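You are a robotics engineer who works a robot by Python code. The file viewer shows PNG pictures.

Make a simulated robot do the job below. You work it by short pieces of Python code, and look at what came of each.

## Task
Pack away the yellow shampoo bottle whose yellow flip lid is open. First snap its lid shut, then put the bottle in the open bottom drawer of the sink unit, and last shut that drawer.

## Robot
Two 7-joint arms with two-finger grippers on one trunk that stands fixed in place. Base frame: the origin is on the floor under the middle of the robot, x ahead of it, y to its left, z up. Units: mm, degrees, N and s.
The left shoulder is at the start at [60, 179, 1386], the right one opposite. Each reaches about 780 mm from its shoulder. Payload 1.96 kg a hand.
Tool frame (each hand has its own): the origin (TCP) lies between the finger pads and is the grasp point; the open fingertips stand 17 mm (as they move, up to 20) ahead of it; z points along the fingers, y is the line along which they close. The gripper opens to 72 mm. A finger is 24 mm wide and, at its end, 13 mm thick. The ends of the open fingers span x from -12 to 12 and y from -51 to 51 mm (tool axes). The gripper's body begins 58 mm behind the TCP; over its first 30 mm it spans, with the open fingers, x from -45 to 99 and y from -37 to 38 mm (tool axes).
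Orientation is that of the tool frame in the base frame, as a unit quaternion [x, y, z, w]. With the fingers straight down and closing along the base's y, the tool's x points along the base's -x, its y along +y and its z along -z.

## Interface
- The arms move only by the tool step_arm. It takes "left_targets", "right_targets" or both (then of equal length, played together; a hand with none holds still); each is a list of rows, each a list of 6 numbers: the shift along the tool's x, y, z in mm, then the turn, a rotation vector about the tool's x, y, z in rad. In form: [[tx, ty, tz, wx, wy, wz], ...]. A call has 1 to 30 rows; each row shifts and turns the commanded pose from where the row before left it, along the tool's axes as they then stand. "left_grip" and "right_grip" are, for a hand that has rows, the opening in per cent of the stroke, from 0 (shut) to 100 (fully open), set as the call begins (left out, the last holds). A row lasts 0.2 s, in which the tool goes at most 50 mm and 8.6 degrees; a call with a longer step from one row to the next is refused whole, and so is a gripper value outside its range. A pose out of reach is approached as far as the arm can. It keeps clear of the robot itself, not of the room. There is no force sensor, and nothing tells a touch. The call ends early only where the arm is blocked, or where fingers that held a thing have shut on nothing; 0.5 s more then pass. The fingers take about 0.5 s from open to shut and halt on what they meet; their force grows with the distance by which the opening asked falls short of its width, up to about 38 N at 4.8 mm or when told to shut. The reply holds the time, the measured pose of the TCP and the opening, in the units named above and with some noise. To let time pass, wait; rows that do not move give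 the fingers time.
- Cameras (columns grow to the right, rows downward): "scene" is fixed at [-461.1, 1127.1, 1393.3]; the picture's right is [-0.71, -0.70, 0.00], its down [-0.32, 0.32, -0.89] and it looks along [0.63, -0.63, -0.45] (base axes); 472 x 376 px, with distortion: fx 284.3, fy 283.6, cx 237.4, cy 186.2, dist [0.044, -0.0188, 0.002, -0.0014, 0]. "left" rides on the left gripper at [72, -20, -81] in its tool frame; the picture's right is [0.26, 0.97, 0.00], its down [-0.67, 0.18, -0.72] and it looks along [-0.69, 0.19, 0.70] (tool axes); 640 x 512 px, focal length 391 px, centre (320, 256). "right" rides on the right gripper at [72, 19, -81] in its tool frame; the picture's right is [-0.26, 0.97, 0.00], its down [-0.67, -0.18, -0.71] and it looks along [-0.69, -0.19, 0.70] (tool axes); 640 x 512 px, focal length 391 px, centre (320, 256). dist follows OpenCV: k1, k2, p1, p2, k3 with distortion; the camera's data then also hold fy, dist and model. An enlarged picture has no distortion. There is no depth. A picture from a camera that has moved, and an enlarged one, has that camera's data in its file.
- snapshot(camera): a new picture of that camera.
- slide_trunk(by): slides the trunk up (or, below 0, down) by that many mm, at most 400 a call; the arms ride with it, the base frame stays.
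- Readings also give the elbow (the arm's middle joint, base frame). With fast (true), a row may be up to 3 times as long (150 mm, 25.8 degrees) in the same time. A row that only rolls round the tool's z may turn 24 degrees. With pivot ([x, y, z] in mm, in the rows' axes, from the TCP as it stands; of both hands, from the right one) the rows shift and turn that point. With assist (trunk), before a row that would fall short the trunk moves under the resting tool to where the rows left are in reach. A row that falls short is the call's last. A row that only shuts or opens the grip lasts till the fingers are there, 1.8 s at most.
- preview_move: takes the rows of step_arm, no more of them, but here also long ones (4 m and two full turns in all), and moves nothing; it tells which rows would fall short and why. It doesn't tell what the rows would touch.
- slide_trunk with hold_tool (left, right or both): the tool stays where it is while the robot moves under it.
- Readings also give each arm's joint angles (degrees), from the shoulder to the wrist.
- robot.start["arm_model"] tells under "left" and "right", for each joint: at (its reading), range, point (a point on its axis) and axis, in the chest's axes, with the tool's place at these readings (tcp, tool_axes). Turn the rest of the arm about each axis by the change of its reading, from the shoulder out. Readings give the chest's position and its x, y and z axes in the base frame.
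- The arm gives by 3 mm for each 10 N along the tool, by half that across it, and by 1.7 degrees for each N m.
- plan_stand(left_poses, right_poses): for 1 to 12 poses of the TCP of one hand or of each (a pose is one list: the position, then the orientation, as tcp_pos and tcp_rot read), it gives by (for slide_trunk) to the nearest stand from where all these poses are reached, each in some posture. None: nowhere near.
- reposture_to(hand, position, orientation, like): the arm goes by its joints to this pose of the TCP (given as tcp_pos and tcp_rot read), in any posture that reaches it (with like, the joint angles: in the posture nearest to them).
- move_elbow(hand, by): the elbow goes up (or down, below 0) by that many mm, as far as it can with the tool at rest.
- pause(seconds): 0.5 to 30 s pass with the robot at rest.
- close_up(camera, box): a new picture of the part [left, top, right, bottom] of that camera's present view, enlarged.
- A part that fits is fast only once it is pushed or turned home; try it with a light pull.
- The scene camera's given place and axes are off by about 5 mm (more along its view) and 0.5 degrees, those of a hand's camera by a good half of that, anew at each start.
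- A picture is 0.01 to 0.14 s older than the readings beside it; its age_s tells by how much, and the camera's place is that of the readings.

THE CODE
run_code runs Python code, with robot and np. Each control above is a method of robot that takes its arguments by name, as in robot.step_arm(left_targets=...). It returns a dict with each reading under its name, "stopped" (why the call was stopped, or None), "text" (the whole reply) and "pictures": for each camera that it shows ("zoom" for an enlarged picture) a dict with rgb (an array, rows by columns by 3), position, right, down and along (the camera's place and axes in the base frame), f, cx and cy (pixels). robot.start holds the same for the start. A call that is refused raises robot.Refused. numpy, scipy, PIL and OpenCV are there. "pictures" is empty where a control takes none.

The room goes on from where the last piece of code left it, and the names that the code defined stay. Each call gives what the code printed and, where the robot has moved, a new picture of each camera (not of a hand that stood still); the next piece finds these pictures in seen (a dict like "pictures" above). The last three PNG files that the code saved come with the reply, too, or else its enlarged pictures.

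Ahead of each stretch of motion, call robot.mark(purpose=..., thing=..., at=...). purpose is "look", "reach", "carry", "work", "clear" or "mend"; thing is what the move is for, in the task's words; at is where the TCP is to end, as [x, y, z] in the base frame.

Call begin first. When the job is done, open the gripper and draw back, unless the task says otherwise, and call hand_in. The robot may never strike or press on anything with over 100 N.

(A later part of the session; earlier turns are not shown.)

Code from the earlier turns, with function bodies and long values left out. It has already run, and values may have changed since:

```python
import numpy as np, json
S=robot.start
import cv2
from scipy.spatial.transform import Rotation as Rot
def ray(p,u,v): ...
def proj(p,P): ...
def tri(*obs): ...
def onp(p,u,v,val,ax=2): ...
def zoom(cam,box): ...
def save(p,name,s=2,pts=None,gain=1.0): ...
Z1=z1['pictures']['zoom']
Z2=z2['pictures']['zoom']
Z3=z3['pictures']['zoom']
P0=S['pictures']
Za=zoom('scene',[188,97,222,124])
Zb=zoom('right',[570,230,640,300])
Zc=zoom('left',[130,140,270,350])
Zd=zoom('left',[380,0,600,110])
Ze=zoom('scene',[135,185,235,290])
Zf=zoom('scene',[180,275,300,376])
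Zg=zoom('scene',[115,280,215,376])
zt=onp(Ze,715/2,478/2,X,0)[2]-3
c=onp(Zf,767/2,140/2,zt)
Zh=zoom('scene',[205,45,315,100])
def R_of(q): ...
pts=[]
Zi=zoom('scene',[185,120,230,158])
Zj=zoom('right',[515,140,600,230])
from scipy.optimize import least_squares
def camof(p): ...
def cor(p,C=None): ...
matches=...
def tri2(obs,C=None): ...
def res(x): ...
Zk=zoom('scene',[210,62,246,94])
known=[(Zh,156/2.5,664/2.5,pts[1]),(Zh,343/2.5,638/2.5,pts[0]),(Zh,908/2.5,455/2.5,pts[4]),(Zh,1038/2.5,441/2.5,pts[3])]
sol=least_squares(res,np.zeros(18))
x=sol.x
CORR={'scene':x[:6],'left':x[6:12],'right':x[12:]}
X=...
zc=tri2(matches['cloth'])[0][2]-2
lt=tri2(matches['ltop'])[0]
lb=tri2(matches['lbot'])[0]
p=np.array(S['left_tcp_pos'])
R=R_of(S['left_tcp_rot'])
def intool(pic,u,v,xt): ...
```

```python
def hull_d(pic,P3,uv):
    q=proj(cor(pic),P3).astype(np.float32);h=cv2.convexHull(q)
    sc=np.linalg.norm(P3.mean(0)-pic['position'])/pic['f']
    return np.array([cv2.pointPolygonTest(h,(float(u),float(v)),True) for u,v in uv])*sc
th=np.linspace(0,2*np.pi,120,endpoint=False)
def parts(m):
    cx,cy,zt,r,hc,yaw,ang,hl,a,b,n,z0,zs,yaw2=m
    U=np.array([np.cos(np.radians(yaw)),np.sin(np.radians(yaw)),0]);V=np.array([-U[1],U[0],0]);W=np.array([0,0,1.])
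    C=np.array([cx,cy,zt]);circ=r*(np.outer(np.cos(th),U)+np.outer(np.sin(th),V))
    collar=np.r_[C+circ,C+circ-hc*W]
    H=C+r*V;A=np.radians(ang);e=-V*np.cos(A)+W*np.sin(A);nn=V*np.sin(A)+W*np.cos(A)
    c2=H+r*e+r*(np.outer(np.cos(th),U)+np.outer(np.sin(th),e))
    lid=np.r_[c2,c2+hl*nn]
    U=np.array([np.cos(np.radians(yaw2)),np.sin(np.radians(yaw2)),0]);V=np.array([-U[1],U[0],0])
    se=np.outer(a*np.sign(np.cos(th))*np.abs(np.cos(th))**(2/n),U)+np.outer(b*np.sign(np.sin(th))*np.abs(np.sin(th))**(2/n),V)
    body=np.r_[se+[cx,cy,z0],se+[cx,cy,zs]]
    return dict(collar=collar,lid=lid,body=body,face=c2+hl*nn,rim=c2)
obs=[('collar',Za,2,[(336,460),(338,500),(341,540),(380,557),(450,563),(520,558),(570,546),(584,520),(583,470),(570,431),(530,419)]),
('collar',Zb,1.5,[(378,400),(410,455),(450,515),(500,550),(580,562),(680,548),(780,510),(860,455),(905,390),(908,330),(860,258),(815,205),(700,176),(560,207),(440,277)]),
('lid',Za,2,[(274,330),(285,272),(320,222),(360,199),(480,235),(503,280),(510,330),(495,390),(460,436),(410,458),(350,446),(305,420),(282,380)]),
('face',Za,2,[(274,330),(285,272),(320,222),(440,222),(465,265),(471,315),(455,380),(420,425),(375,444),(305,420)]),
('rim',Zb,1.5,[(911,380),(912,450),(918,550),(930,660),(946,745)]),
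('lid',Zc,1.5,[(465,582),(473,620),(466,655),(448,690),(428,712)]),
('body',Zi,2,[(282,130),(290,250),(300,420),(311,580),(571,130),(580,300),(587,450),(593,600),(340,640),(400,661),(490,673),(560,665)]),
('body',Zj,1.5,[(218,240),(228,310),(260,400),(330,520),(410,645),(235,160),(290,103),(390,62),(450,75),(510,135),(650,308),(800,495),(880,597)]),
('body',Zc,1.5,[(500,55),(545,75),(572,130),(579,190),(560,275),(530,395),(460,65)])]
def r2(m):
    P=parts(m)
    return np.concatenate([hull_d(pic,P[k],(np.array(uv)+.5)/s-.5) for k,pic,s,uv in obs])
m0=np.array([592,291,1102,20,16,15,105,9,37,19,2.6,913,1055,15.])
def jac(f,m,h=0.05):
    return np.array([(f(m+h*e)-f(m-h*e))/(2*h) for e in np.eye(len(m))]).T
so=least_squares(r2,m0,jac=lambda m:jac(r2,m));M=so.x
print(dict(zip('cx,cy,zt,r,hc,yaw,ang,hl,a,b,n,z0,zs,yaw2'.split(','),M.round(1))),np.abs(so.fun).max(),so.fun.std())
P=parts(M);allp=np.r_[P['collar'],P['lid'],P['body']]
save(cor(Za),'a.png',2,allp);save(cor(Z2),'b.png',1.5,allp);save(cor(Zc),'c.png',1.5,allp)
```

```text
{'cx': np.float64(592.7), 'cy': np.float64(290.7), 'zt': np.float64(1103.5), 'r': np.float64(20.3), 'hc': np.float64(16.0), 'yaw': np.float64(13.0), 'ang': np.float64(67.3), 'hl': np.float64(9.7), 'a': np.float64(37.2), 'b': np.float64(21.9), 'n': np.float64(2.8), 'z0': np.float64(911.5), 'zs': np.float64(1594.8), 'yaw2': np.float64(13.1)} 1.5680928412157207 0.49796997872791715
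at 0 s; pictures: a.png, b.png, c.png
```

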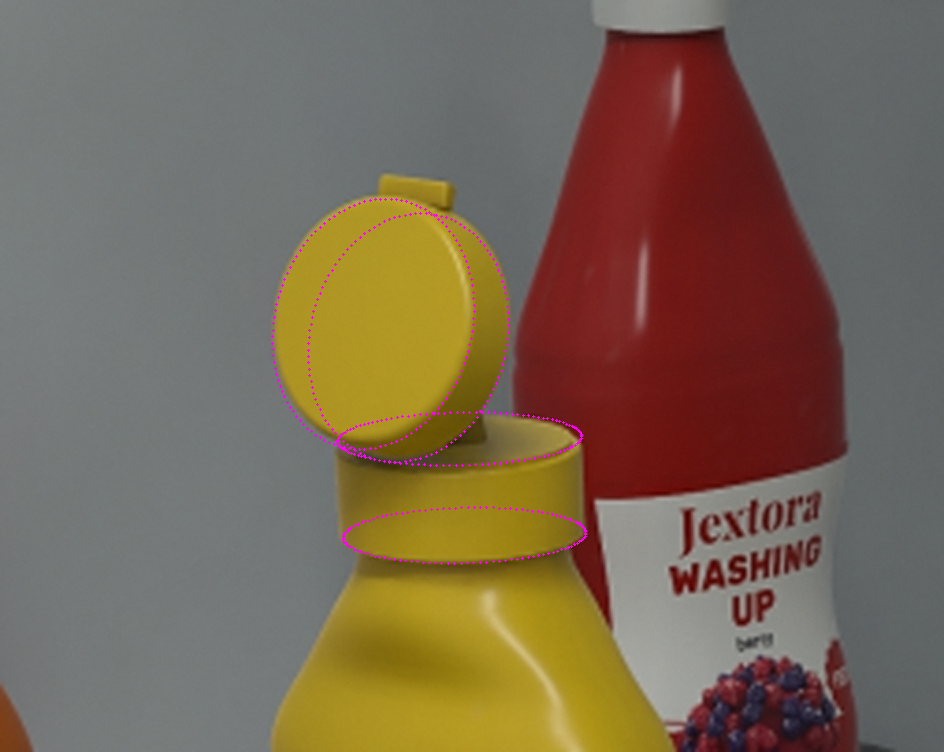

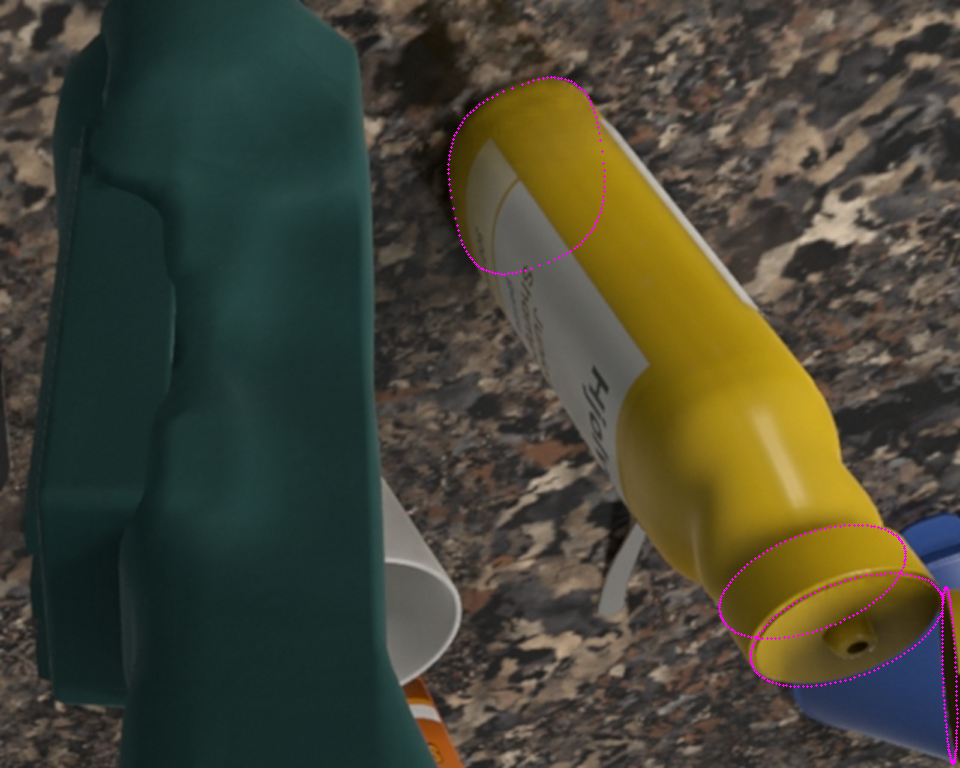

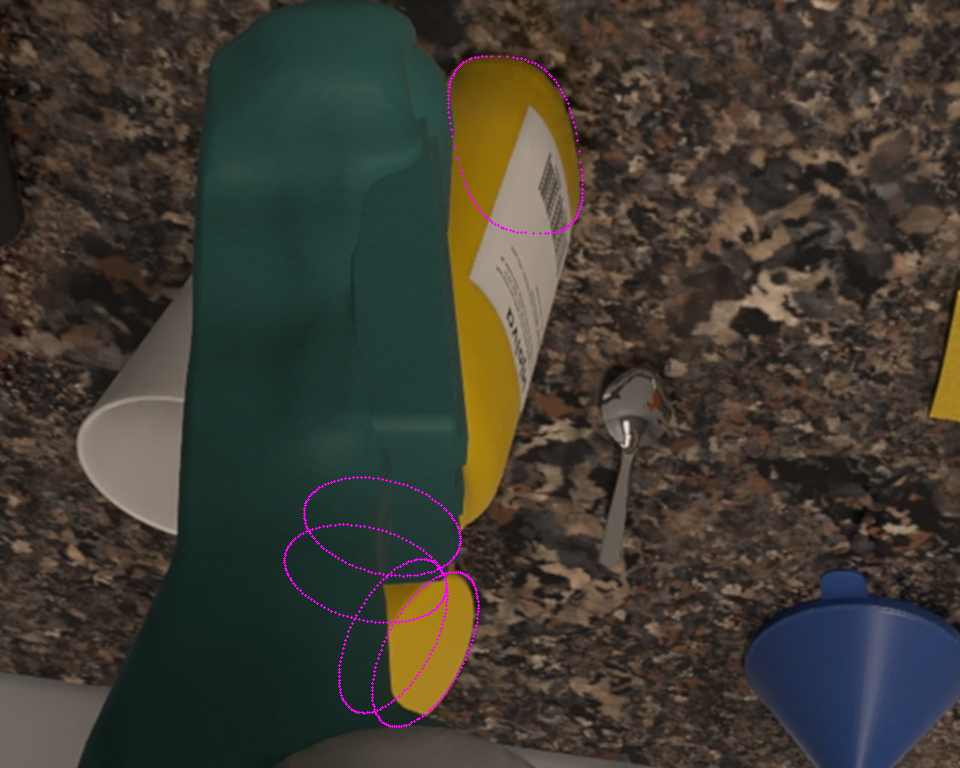

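```python
from scipy.spatial.transform import Slerp
from scipy.interpolate import CubicSpline, PchipInterpolator
def ori(yaw,pitch,roll=0):
    y,p=np.radians([yaw,pitch]);z=np.array([np.cos(y)*np.cos(p),np.sin(y)*np.cos(p),-np.sin(p)]);yy=np.array([-np.sin(y),np.cos(y),0])
    return np.c_[np.cross(yy,z),yy,z]@Rot.from_euler('z',roll,degrees=True).as_matrix()
def rows_of(start,poses):
    p,R=start;out=[]
    for q,Q in poses:
        out.append([float(v) for v in np.r_[R.T@(q-p),Rot.from_matrix(R.T@Q).as_rotvec()]]);p,R=q,Q
    return out
def path(wps,n,ts=None,ease=0.6):
    # waypoints: x,y,z,yaw,pitch ; smooth curve through them
    w=np.array(wps,float)
    if ts is None:
        d=np.maximum(np.linalg.norm(np.diff(w[:,:3],axis=0),axis=1)/50,np.linalg.norm(np.diff(w[:,3:],axis=0),axis=1)/8.6);ts=np.r_[0,np.cumsum(d)]/d.sum()
    f=PchipInterpolator(ts,w);t=np.arange(1,n+1)/n;s=(1-ease)*t+ease*(3*t*t-2*t**3)
    return [(v[:3],ori(*v[3:])) for v in f(s)]
def lim(rows):
    r=np.array(rows);return np.linalg.norm(r[:,:3],axis=1).max().round(1),np.degrees(np.linalg.norm(r[:,3:],axis=1).max()).round(1)
AM=S['arm_model']
def fk(h,q,cz):
    m=AM[h];Rr=np.eye(3);t=np.zeros(3);J=[]
    for i in range(7):
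        a=np.array(m['axis'][i]);pt=np.array(m['point'][i]);J.append(Rr@pt+t)
        Ri=Rot.from_rotvec(a/np.linalg.norm(a)*np.radians(q[i]-m['at'][i])).as_matrix()
        t=t+Rr@(pt-Ri@pt);Rr=Rr@Ri
    o=np.array([1.7,1.9,cz])
    return Rr@np.array(m['tcp'])+t+o,Rr@np.array(m['tool_axes']).T,np.array(J)+o
def ik(h,p,R,cz,q0):
    rg=np.array(AM[h]['range']);q0=np.clip(q0,rg[:,0]+.01,rg[:,1]-.01)
    def f(q):
        a,B,_=fk(h,q,cz);return np.r_[a-p,300*Rot.from_matrix(B.T@R).as_rotvec(),0.02*(q-q0)]
    s=least_squares(f,q0,bounds=(rg[:,0],rg[:,1]));return s.x,np.linalg.norm(s.fun[:6])
def track(h,poses,cz,q0,every=3):
    q=np.array(q0,float)
    for i,(p,R) in enumerate(poses):
        q,e=ik(h,p,R,cz,q)
        if i%every==0 or i==len(poses)-1:
            J=fk(h,q,cz)[2];print(h,i,p.round(),q.round(),round(e,1),'elb',J[3].round(),'wr',J[5].round())
    return q
YB=13.;U=np.array([np.cos(np.radians(YB)),np.sin(np.radians(YB)),0]);V=np.array([-U[1],U[0],0]);W=np.array([0,0,1.])
C0=np.array([592.6,290.8,0])
def B(u,v,z): return C0+u*U+v*V+z*W
def pq(p,R): return [float(v) for v in np.r_[p,Rot.from_matrix(R).as_quat()]]
print(robot.plan_stand(left_poses=[pq(B(0,45,1150),ori(YB,60)),pq(B(0,-8,1120),ori(YB,60)),pq(B(-9,0,1046),ori(YB,40))],right_poses=[pq(B(-10,0,1010),ori(YB,14)),pq(B(-80,0,1027),ori(YB,14))])['text'])
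dz=-210
pr=path([[275.6,46.6,1306.8+dz,0,90],[*B(-140,-25,1042),YB,28],[*B(-80,0,1027),YB,14]],14)
pl=path([[345.7,371.1,1255.8+dz,0,90],[440,360,1125,7,73],[*B(-10,58,1152),YB,60]],14)
q=track('right',pr+[(B(-10,0,1010),ori(YB,14))],1385.2+dz,S['right_joint angles'])
q=track('left',pl,1385.2+dz,S['left_joint angles'])
```

```text
by: -300.0
right 0 [ 282.   56. 1095.] [-19.   3.  29. 125.  -4.  51.  50.] 0.0 elb [  95. -148. 1444.] wr [ 273.   56. 1283.]
right 3 [ 321.  103. 1083.] [-27.  11.  28. 120. -28.  42.  68.] 0.0 elb [ 125. -127. 1435.] wr [ 265.   97. 1263.]
right 6 [ 381.  164. 1065.] [-43.  24.  17. 112. -67.  35.  99.] 0.0 elb [ 156.  -77. 1410.] wr [ 268.  143. 1214.]
right 9 [ 448.  224. 1046.] [ -52.   41.    8.   98. -103.   41.  129.] 0.0 elb [ 182.  -17. 1358.] wr [ 293.  188. 1146.]
right 12 [ 503.  265. 1030.] [ -55.   58.    3.   80. -117.   48.  139.] 0.0 elb [ 202.   23. 1292.] wr [ 328.  225. 1085.]
right 14 [ 583.  289. 1010.] [ -50.   77.    3.   48. -114.   41.  127.] 0.0 elb [ 234.   30. 1205.] wr [ 405.  248. 1055.]
left 0 [ 352.  370. 1054.] [ 34.  13.  -0. 121.   1.  45. -34.] 0.0 elb [ 138.  231. 1431.] wr [ 347.  370. 1242.]
left 3 [ 388.  366. 1093.] [ 33.  10.   1. 117.   6.  46. -32.] 0.0 elb [ 127.  221. 1436.] wr [ 359.  364. 1278.]
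left 6 [ 444.  360. 1127.] [ 30.  11.   3. 110.   8.  43. -26.] 0.0 elb [ 133.  220. 1435.] wr [ 388.  352. 1306.]
left 9 [ 508.  352. 1145.] [ 26.  16.   3. 101.   7.  39. -17.] 0.0 elb [ 158.  224. 1426.] wr [ 430.  338. 1316.]
left 12 [ 559.  346. 1152.] [ 22.  23.   2.  92.   4.  37. -10.] 0.0 elb [ 187.  227. 1412.] wr [ 470.  326. 1316.]
left 13 [ 570.  345. 1152.] [21. 24.  2. 90.  4. 37. -9.] 0.0 elb [ 193.  228. 1408.] wr [ 478.  324. 1315.]
at 0 s; pictures: scene
```

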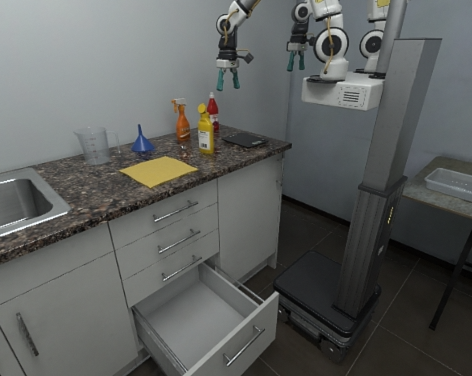

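```python
def meas(r,h): return np.array(r[h+'_tcp_pos'],float),R_of(r[h+'_tcp_rot'])
def ypr(R):
    y=np.degrees(np.arctan2(-R[0,1],R[1,1]));p=np.degrees(np.arctan2(-R[2,2],-R[2,0]));return np.array([y,p,np.degrees(np.arcsin(R[2,1]))])
def show(r):
    print('t',r['time_s'],'stopped',r['stopped'],'chest',r['chest position'])
    for h in ('left','right'):
        p,R=meas(r,h);d=p-C0
        print(h,p,'uv',np.array([d@U,d@V]),'ypr',ypr(R),'grip',r[h+'_grip_width'],r[h+'_joint angles'],'elb',r[h+'_elbow'])
robot.mark(purpose='reach',thing='yellow shampoo bottle',at=B(-10,0,1010).round().tolist())
r=robot.slide_trunk(by=-220);show(r)
cmd={h:meas(r,h) for h in ('left','right')}
pr=path([[*cmd['right'][0],0,90],[*B(-140,-25,1042),18,30],[*B(-80,-1,1027),15,15]],14)
pl=path([[*cmd['left'][0],0,90],[440,360,1125,7,73],[*B(-10,58,1152),YB,60]],14)
rr=rows_of(cmd['right'],pr+[(B(-45,0,1018),ori(YB,14)),(B(-10,0,1010),ori(YB,14))]);rl=rows_of(cmd['left'],pl+[pl[-1]]*2)
print(lim(rr),lim(rl))
print(robot.preview_move(left_targets=rl,right_targets=rr)['text'])
```

```text
t 3.3 stopped None chest [0.8, 1.1, 1165.4]
left [ 344.1  372.4 1036.9] uv [-223.77  135.41] ypr [-0.   90.11  0.  ] grip 72.3 [33.7, 13.0, -0.3, 121.5, 0.1, 45.5, -34.2] elb [138.1, 230.9, 1420.6]
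right [ 275.8   46.4 1087.3] uv [-363.66 -166.87] ypr [-0.11 90.   -0.23] grip 72.0 [-15.8, 0.9, 30.6, 125.9, -0.6, 53.4, 46.9] elb [88.7, -153.1, 1434.7]
(np.float64(36.2), np.float64(7.1)) (np.float64(22.9), np.float64(3.1))
every row is in reach
at 3 s; pictures: scene, right, left
```

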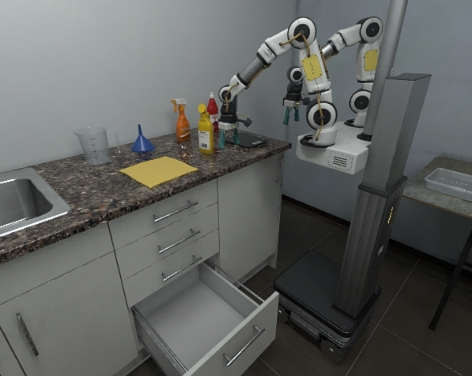

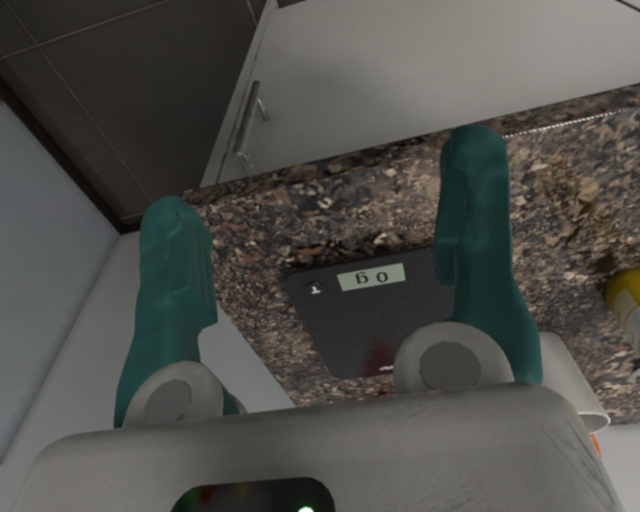

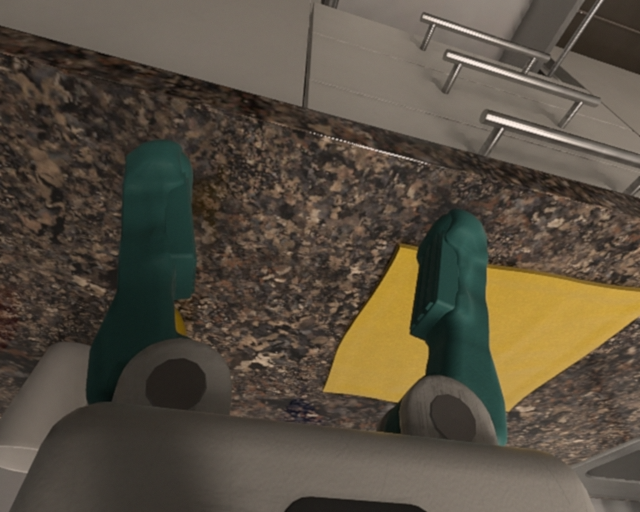

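```python
def go(left=None,right=None,**kw):
    global r
    a={}
    if left: a['left_targets']=rows_of(cmd['left'],left)
    if right: a['right_targets']=rows_of(cmd['right'],right)
    r=robot.step_arm(**a,**kw)
    if left: cmd['left']=left[-1]
    if right: cmd['right']=right[-1]
    show(r)
    for h,l in (('left',left),('right',right)):
        if l: print(h,'err',meas(r,h)[0]-l[-1][0])
    if r['stopped']: print(r['text'])
    return r
def zoom(cam,box):
    p=robot.close_up(camera=cam,box=box)['pictures']['zoom'];p['cam']=cam;return p
def snap(cam):
    p=robot.snapshot(camera=cam)['pictures'][cam];p['cam']=cam;return p
robot.mark(purpose='reach',thing='yellow shampoo bottle',at=B(-10,0,1010).round().tolist())
go(left=pl,right=pr,left_grip=0,right_grip=100)
M[12]=1050;P=parts(M);allp=np.r_[P['collar'],P['lid'],P['body']]
L1=snap('left');R1=snap('right');S1=zoom('scene',[170,75,250,160])
save(cor(L1),'a.png',1.5,allp);save(cor(R1),'b.png',1.5,allp);save(cor(S1),'c.png',2,gain=1.3)
```

```text
t 6.5 stopped None chest [2.2, 3.2, 1165.0]
left [ 569.5  341.4 1152. ] uv [-11.13  54.5 ] ypr [12.89 60.16 -0.23] grip 0.0 [20.7, 22.6, 2.5, 89.4, 3.2, 38.2, -7.6] elb [185.8, 223.9, 1404.9]
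right [ 511.9  272.9 1026.6] uv [-82.66   0.71] ypr [15.19 15.03  0.37] grip 72.0 [-55.4, 57.6, 0.3, 79.0, -119.9, 46.2, 142.3] elb [198.8, 21.8, 1280.8]
left err [-0.31 -3.66 -0.  ]
right err [-2.98  1.07 -0.4 ]
at 7 s; pictures: scene, right, left, a.png, b.png, c.png
```

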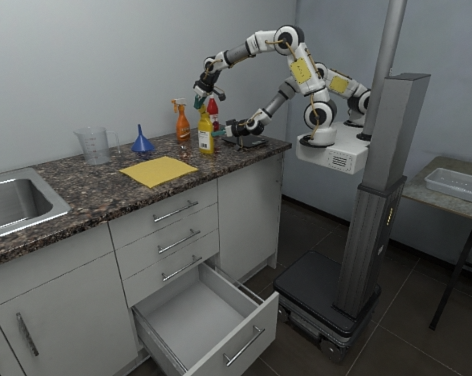

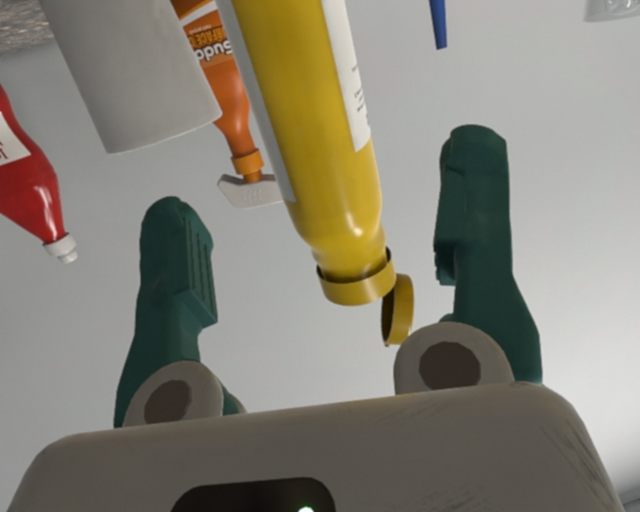

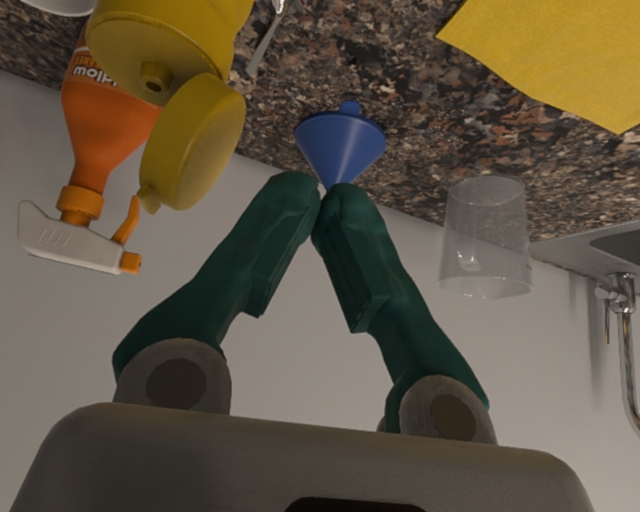

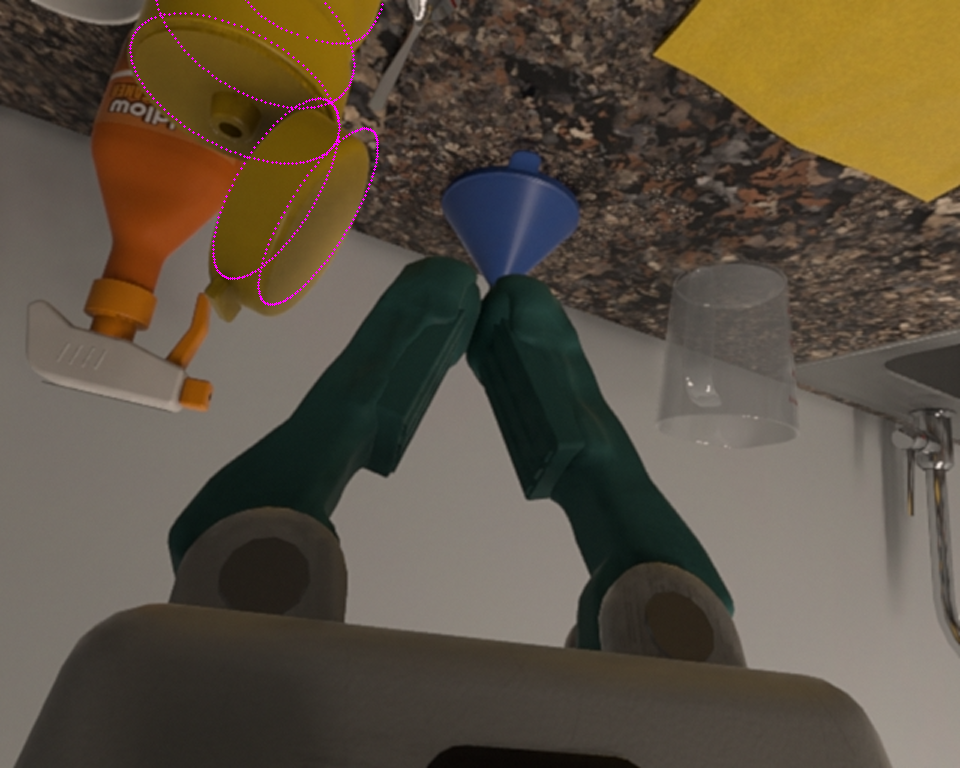

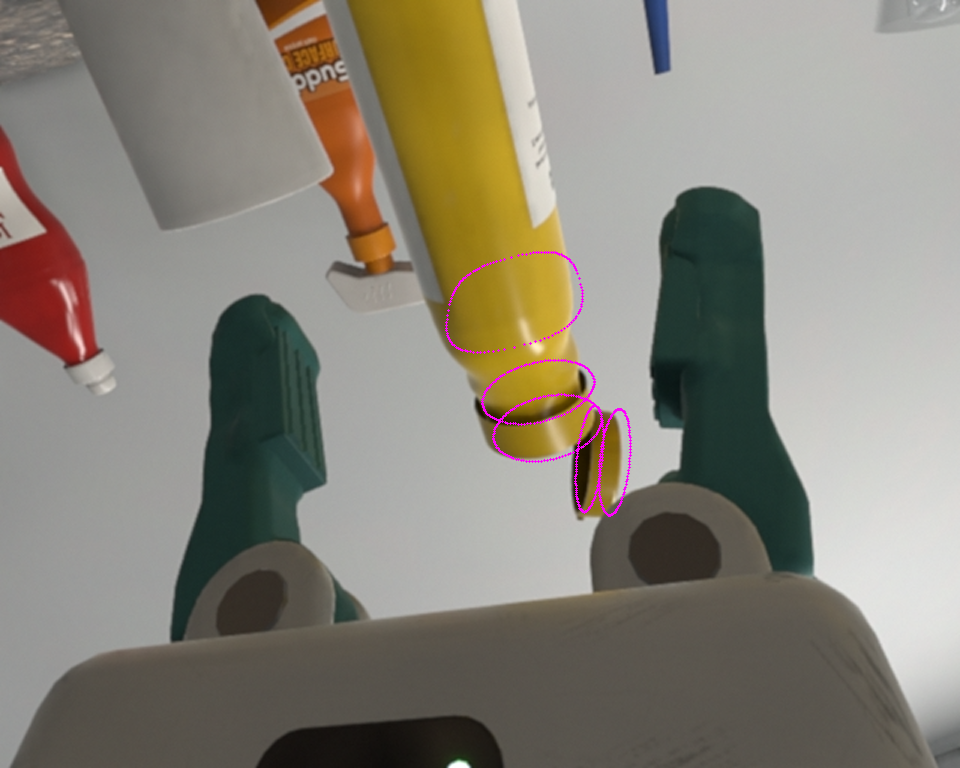

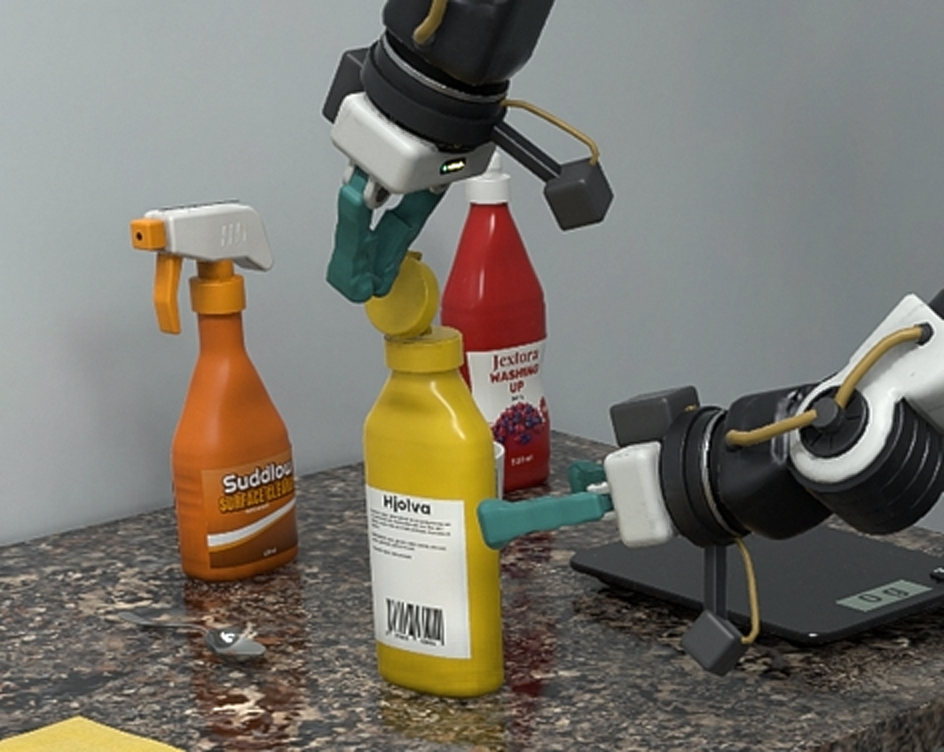

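```python
ps=[robot.snapshot(camera='right') for i in range(3)]
for q in ps: print({k:v for k,v in q.items() if k not in('pictures','text')}, q['pictures']['right']['position'])
R2=zoom('right',[250,190,450,350]);L2=zoom('left',[60,0,340,224]);S2=zoom('scene',[185,92,225,124])
save(R2,'a.png',1.5,gain=1.3);save(L2,'b.png',1.5,gain=1.7);save(S2,'c.png',2,gain=1.4)
```

```text
{'stopped': None, 'taken': ''} [414.3 265.4 977.6]
{'stopped': None, 'taken': ''} [414.3 265.4 977.6]
{'stopped': None, 'taken': ''} [414.3 265.4 977.6]
at 7 s; pictures: a.png, b.png, c.png
```

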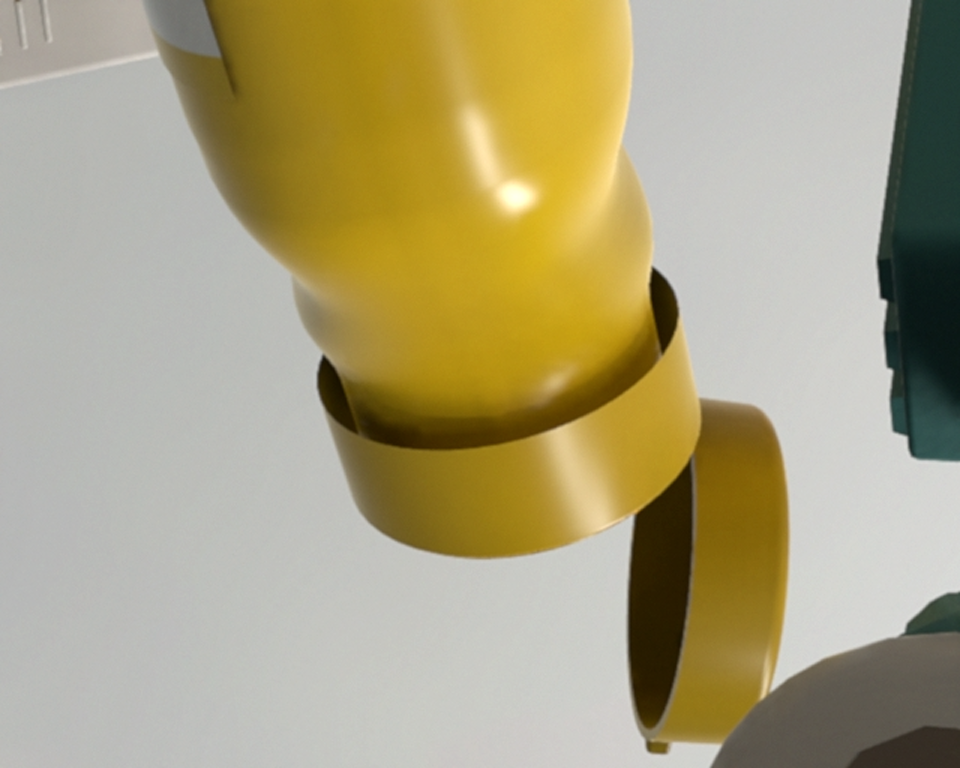

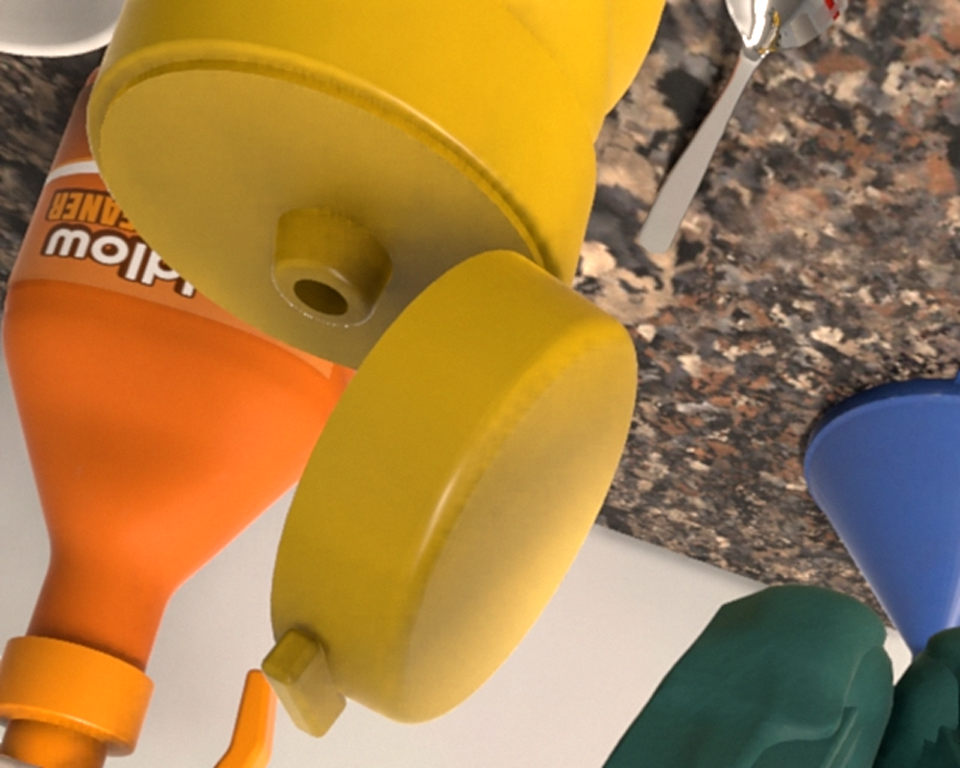

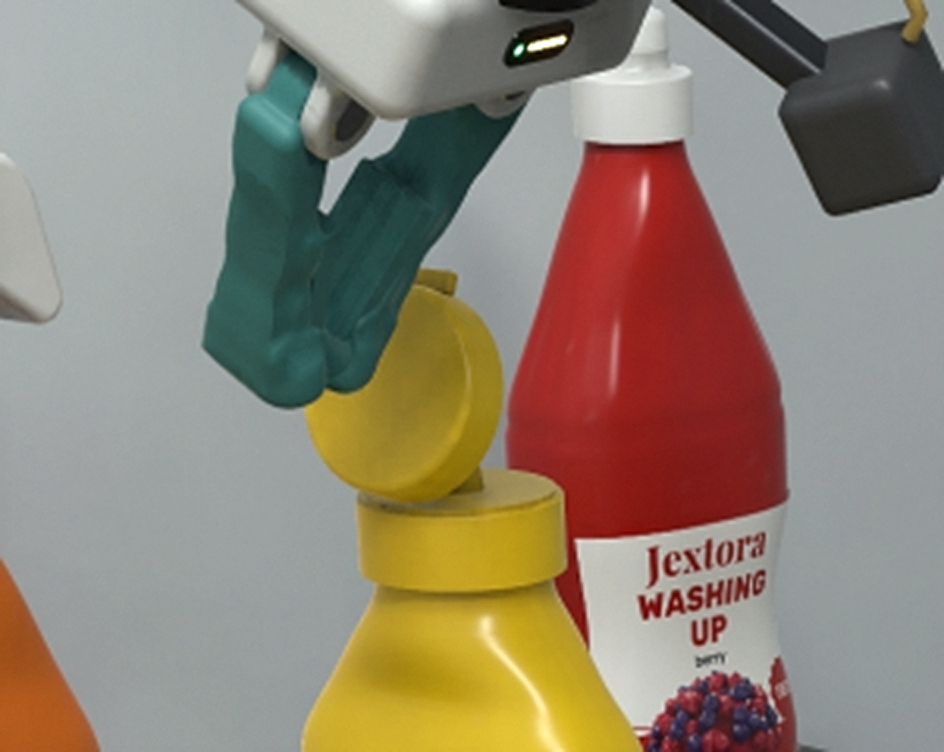

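```python
obs2=obs+[('collar',R2,1.5,[(318,385),(335,442),(356,505),(400,540),(485,558),(570,544),(635,514),(690,460),(700,410),(680,312),(660,273)]),
('lid',R2,1.5,[(750,405),(778,440),(789,530),(781,630),(690,742),(645,738),(629,660),(630,570)]),
('rim',R2,1.5,[(693,480),(691,580),(678,670),(645,738),(629,660),(630,570)]),
('collar',L2,1.5,[(120,18),(90,100),(92,150),(135,228),(200,291),(270,334),(340,364),(595,180),(580,260)]),
('lid',L2,1.5,[(500,250),(430,287),(360,368),(300,480),(272,600),(410,722),(480,688),(560,585),(615,470),(637,370),(615,317),(560,281)]),
('body',R1,1.5,[(325,5),(372,150),(420,290),(517,5),(540,125),(560,225)])]
matches['spoon'].append((L2,654/1.5,252/1.5))
matches['spout']=[(Zb,711/1.5,476/1.5),(L2,320/1.5,297/1.5)]
matches['cloth'].append((L1,655/1.5,57/1.5))
matches['ltop'].append((R1,533/1.5,229/1.5))
TL=meas(r,'left');TR=meas(r,'right')
def res3(x):
    global CORR
    CORR={'scene':x[:6],'left':x[6:12],'right':x[12:18]}
    m=x[18:32];P=parts(m);pv=x[32:35]
    out=[res(x[:18]),[m[12]-1300],(pv-[13,24.5,-49.5])/1.0]
    out+= [hull_d(pic,P[k],(np.array(uv)+.5)/s-.5)/0.8 for k,pic,s,uv in obs2]
    for pic,T,uvs in ((L1,TL,[(176,383),(452,418)]),(R1,TR,[(168,402),(450,365)])):
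        for sg,(u,v) in zip((-1,1),uvs):
            o,d=ray(cor(pic),u,v);out.append(np.cross(d,T[0]+T[1]@(pv*[1,sg,1])-o)/0.3)
    return np.concatenate(out)
x0=np.r_[x[:18],M,13,24.5,-49.5];x0[30]=1300
s3=least_squares(res3,x0,jac=lambda m:jac(res3,m,0.02),max_nfev=30);res3(s3.x);M=s3.x[18:32].copy();M[12]=1050
print(CORR,s3.cost,s3.x[32:]);print(dict(zip('cx,cy,zt,r,hc,yaw,ang,hl,a,b,n,z0,zs,yaw2'.split(','),M.round(1).tolist())))
for k,o in matches.items():
    X,e=tri2(o);print(k,X,np.abs(e).max().round(2))
P=parts(M);allp=np.r_[P['collar'],P['lid'],P['body']]
save(cor(L2),'a.png',1.5,allp);save(cor(R2),'b.png',1.5,allp)
tp=[TL[0]+TL[1]@[a,b,c] for a,b,c in [(0,0,0),(0,0,17),(0,0,20),(12,0,17),(-12,0,17),(0,13,17)]]
save(cor(S2),'c.png',2,np.r_[allp,tp])
```

```text
{'scene': array([-4.89,  0.39,  4.3 ,  0.18,  0.01, -0.09]), 'left': array([ 2.52, -1.8 , -1.68,  0.03, -0.11, -0.48]), 'right': array([ 2.47,  1.4 ,  0.92, -0.27, -0.31,  0.15])} 65.5353724550861 [ 11.89  24.39 -50.67]
{'cx': 592.4, 'cy': 290.0, 'zt': 1104.0, 'r': 20.2, 'hc': 15.9, 'yaw': 14.1, 'ang': 67.8, 'hl': 9.8, 'a': 37.4, 'b': 22.3, 'n': 2.6, 'z0': 912.7, 'zs': 1050.0, 'yaw2': 13.5}
cap [ 591.93  290.4  1102.97] 0.12
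ltop [ 556.57  296.95 1022.27] 0.83
lbot [556.89 296.9  935.5 ] 0.42
spoon [823.96 350.24 909.13] 0.7
cloth [678.58 468.13 914.88] 1.31
cloth2 [430.61 690.34 914.58] 0.06
h1R [378.59 520.82 805.55] 0.11
h1L [377.8  719.29 807.68] 0.0
h2R [379.56 520.97 660.38] 0.34
h2L [377.59 718.56 662.6 ] 0.08
h3L [378.04 718.51 516.95] 0.39
f2R [415.68 540.12 660.45] 0.19
f3L [416.22 699.69 514.51] 0.38
spout [ 591.66  290.03 1109.8 ] 0.16
at 7 s; pictures: a.png, b.png, c.png
```

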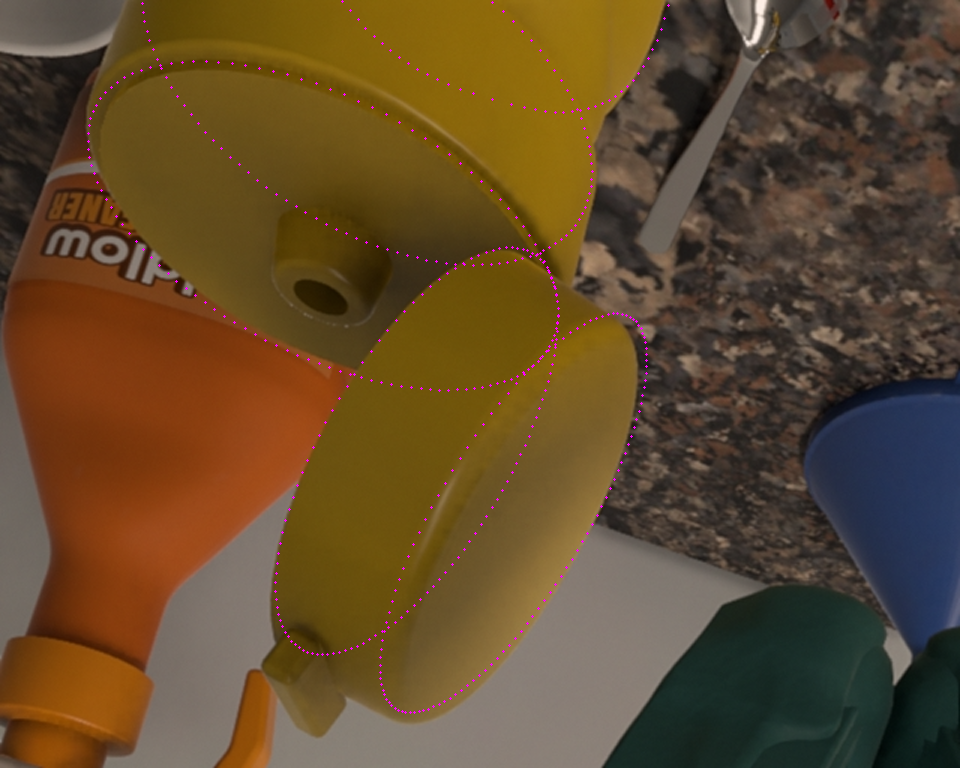

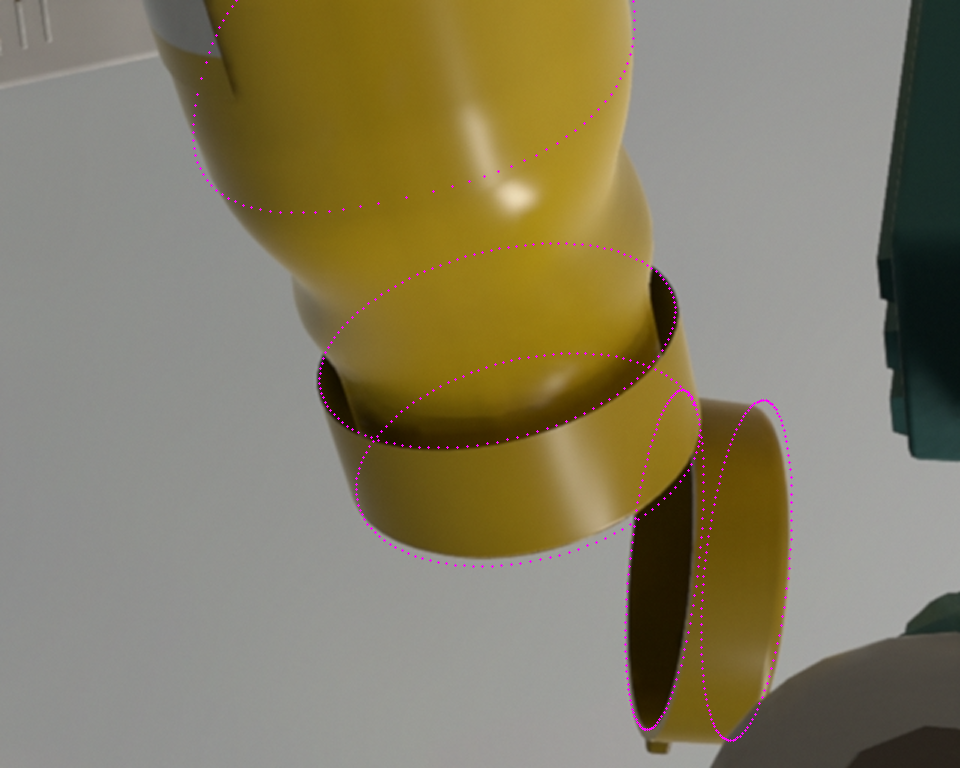

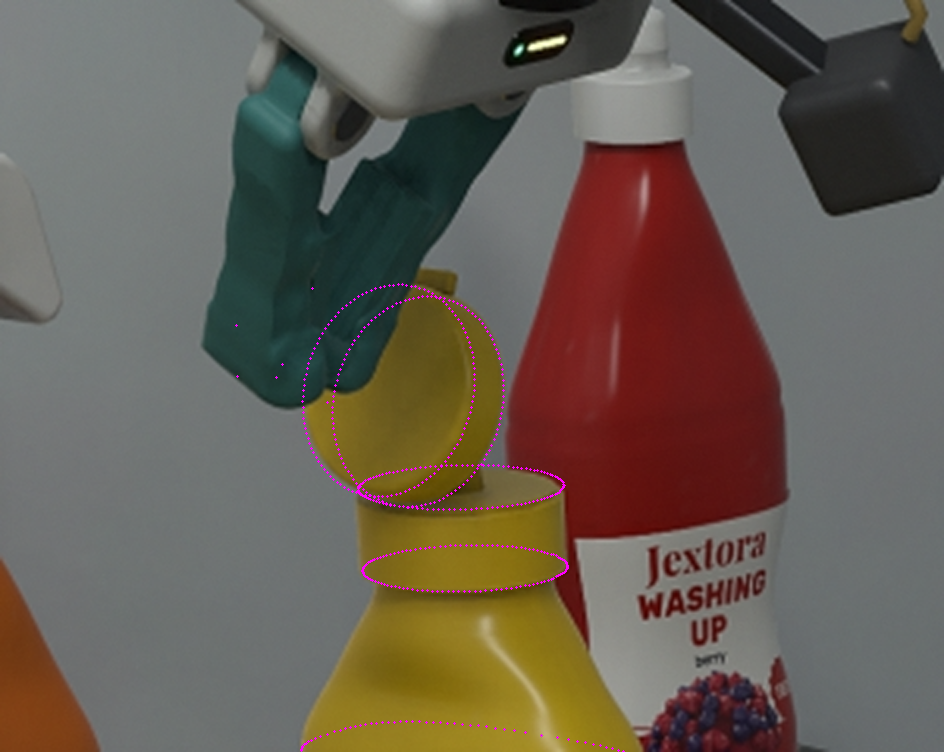

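```python
YB=13.7;U=np.array([np.cos(np.radians(YB)),np.sin(np.radians(YB)),0]);V=np.array([-U[1],U[0],0]);C0=np.array([592.3,290.0,0])
cmd={h:meas(r,h) for h in ('left','right')}
def cur(h): return [*cmd[h][0],*ypr(cmd[h][1])[:2]]
robot.mark(purpose='reach',thing='yellow shampoo bottle',at=B(-7,0,1013).round().tolist())
go(right=path([cur('right'),[*B(-7,0,1013),YB,15]],5,ease=.8))
R3=snap('right');save(cor(R3),'a.png',1.5,allp)
S3=zoom('scene',[170,85,250,160]);save(S3,'b.png',2,gain=1.3)
```

```text
t 8.7 stopped None chest [2.5, 3.0, 1164.9]
left [ 569.2  341.1 1151.7] uv [-10.34  55.12] ypr [12.95 60.03 -0.02] grip 0.0 [20.6, 22.4, 2.5, 89.8, 3.1, 37.9, -7.6] elb [185.8, 223.9, 1404.9]
right [ 586.6  288.  1013.6] uv [-6.01 -0.59] ypr [13.9  14.95 -0.39] grip 72.0 [-50.4, 72.7, 0.2, 51.9, -112.0, 38.5, 127.5] elb [231.7, 25.7, 1213.1]
right err [ 1.1  -0.34  0.6 ]
at 9 s; pictures: scene, right, a.png, b.png
```

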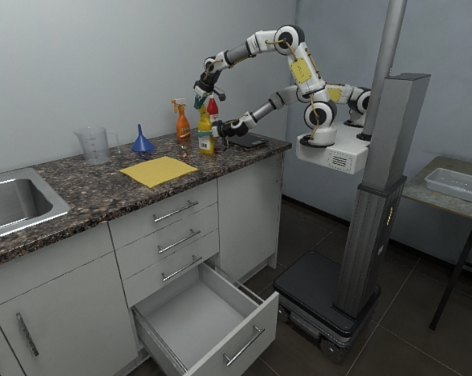

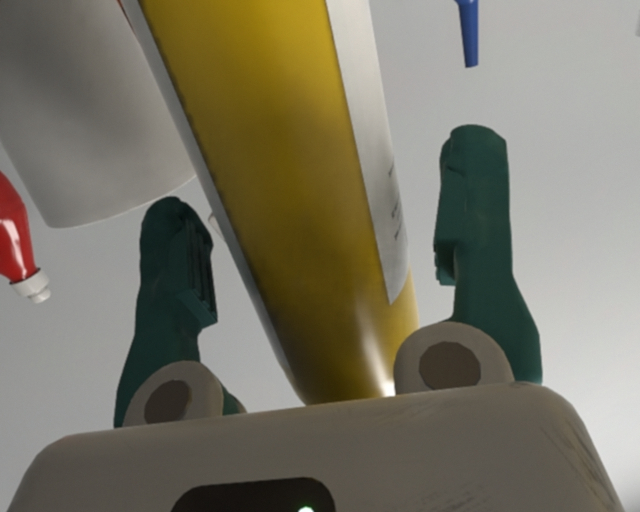

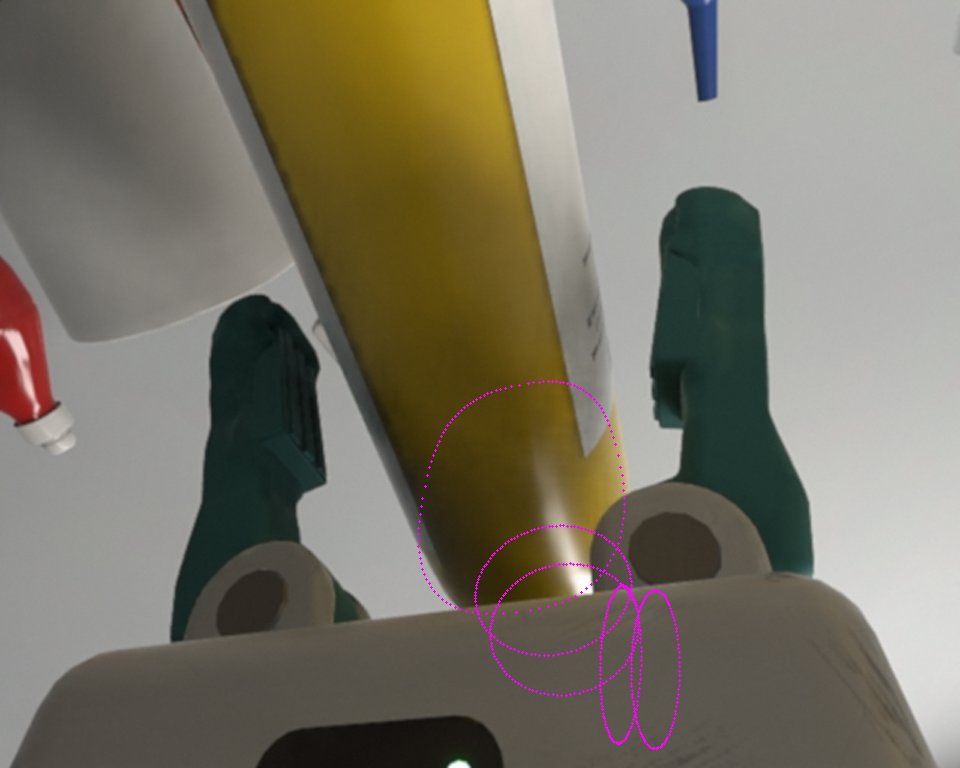

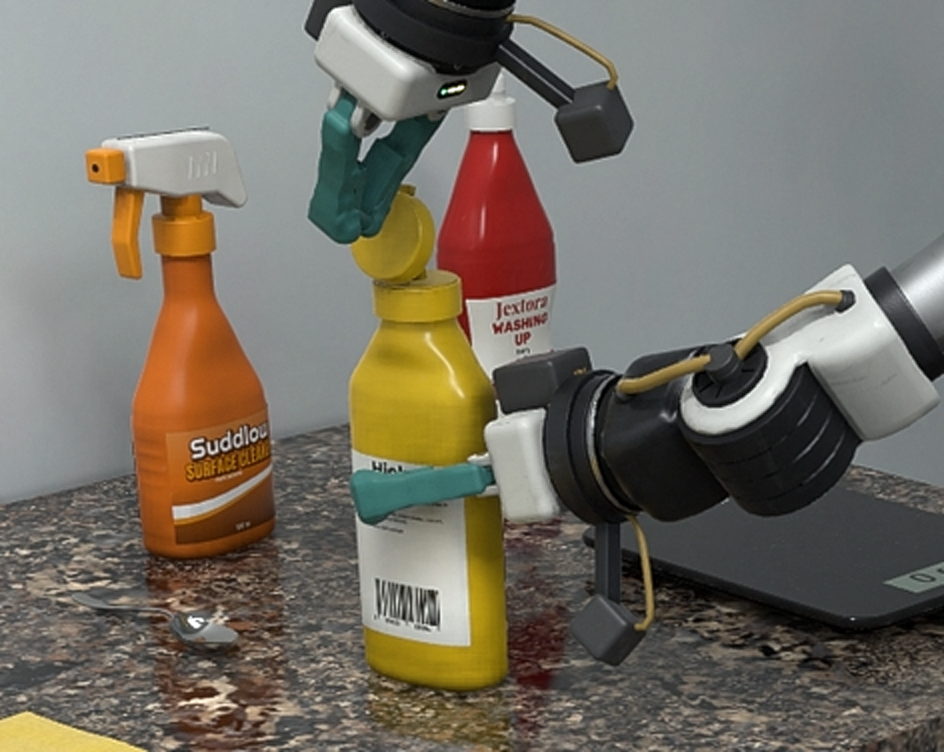

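```python
go(right=[cmd['right']],right_grip=56)
assert 38<r['right_grip_width']<48
robot.mark(purpose='work',thing='yellow flip lid',at=B(0,-3,1130).round().tolist())
wp=[cur('left')]+[[*B(u,v,z),YB,60] for u,v,z in [(-2,38,1151),(0,25,1152),(0,14,1150),(0,4,1145),(0,-2,1139),(0,-3,1134)]]
go(left=path(wp,11,ease=.6))
L3=snap('left');S3=zoom('scene',[185,92,225,124]);L4=zoom('left',[180,50,440,258])
save(L4,'a.png',1.5,gain=1.6);save(S3,'b.png',2,gain=1.4)
```

```text
t 10.3 stopped None chest [2.2, 3.6, 1164.4]
left [ 569.4  341.2 1151.6] uv [-10.12  55.17] ypr [12.95 60.03 -0.02] grip 0.0 [20.6, 22.4, 2.5, 89.8, 3.1, 37.9, -7.5] elb [185.8, 223.9, 1404.9]
right [ 587.1  287.5 1013.5] uv [-5.64 -1.2 ] ypr [13.41 15.02 -0.45] grip 43.0 [-50.3, 72.8, 0.5, 51.6, -111.1, 38.9, 126.6] elb [232.7, 28.2, 1214.1]
right err [ 1.6  -0.84  0.5 ]
t 12.9 stopped None chest [2.3, 3.3, 1164.4]
left [ 593.9  288.7 1133.5] uv [ 1.25 -1.64] ypr [13.48 59.75  0.16] grip 0.0 [11.1, 25.3, 0.2, 89.0, -2.7, 35.3, 4.2] elb [205.5, 206.7, 1395.0]
right [ 587.1  287.5 1013.5] uv [-5.64 -1.2 ] ypr [13.57 15.11 -0.41] grip 43.0 [-50.4, 72.9, 0.4, 51.5, -111.2, 38.9, 126.7] elb [232.7, 28.2, 1214.1]
left err [ 0.89  1.61 -0.5 ]
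at 13 s; pictures: scene, right, left, a.png, b.png
```

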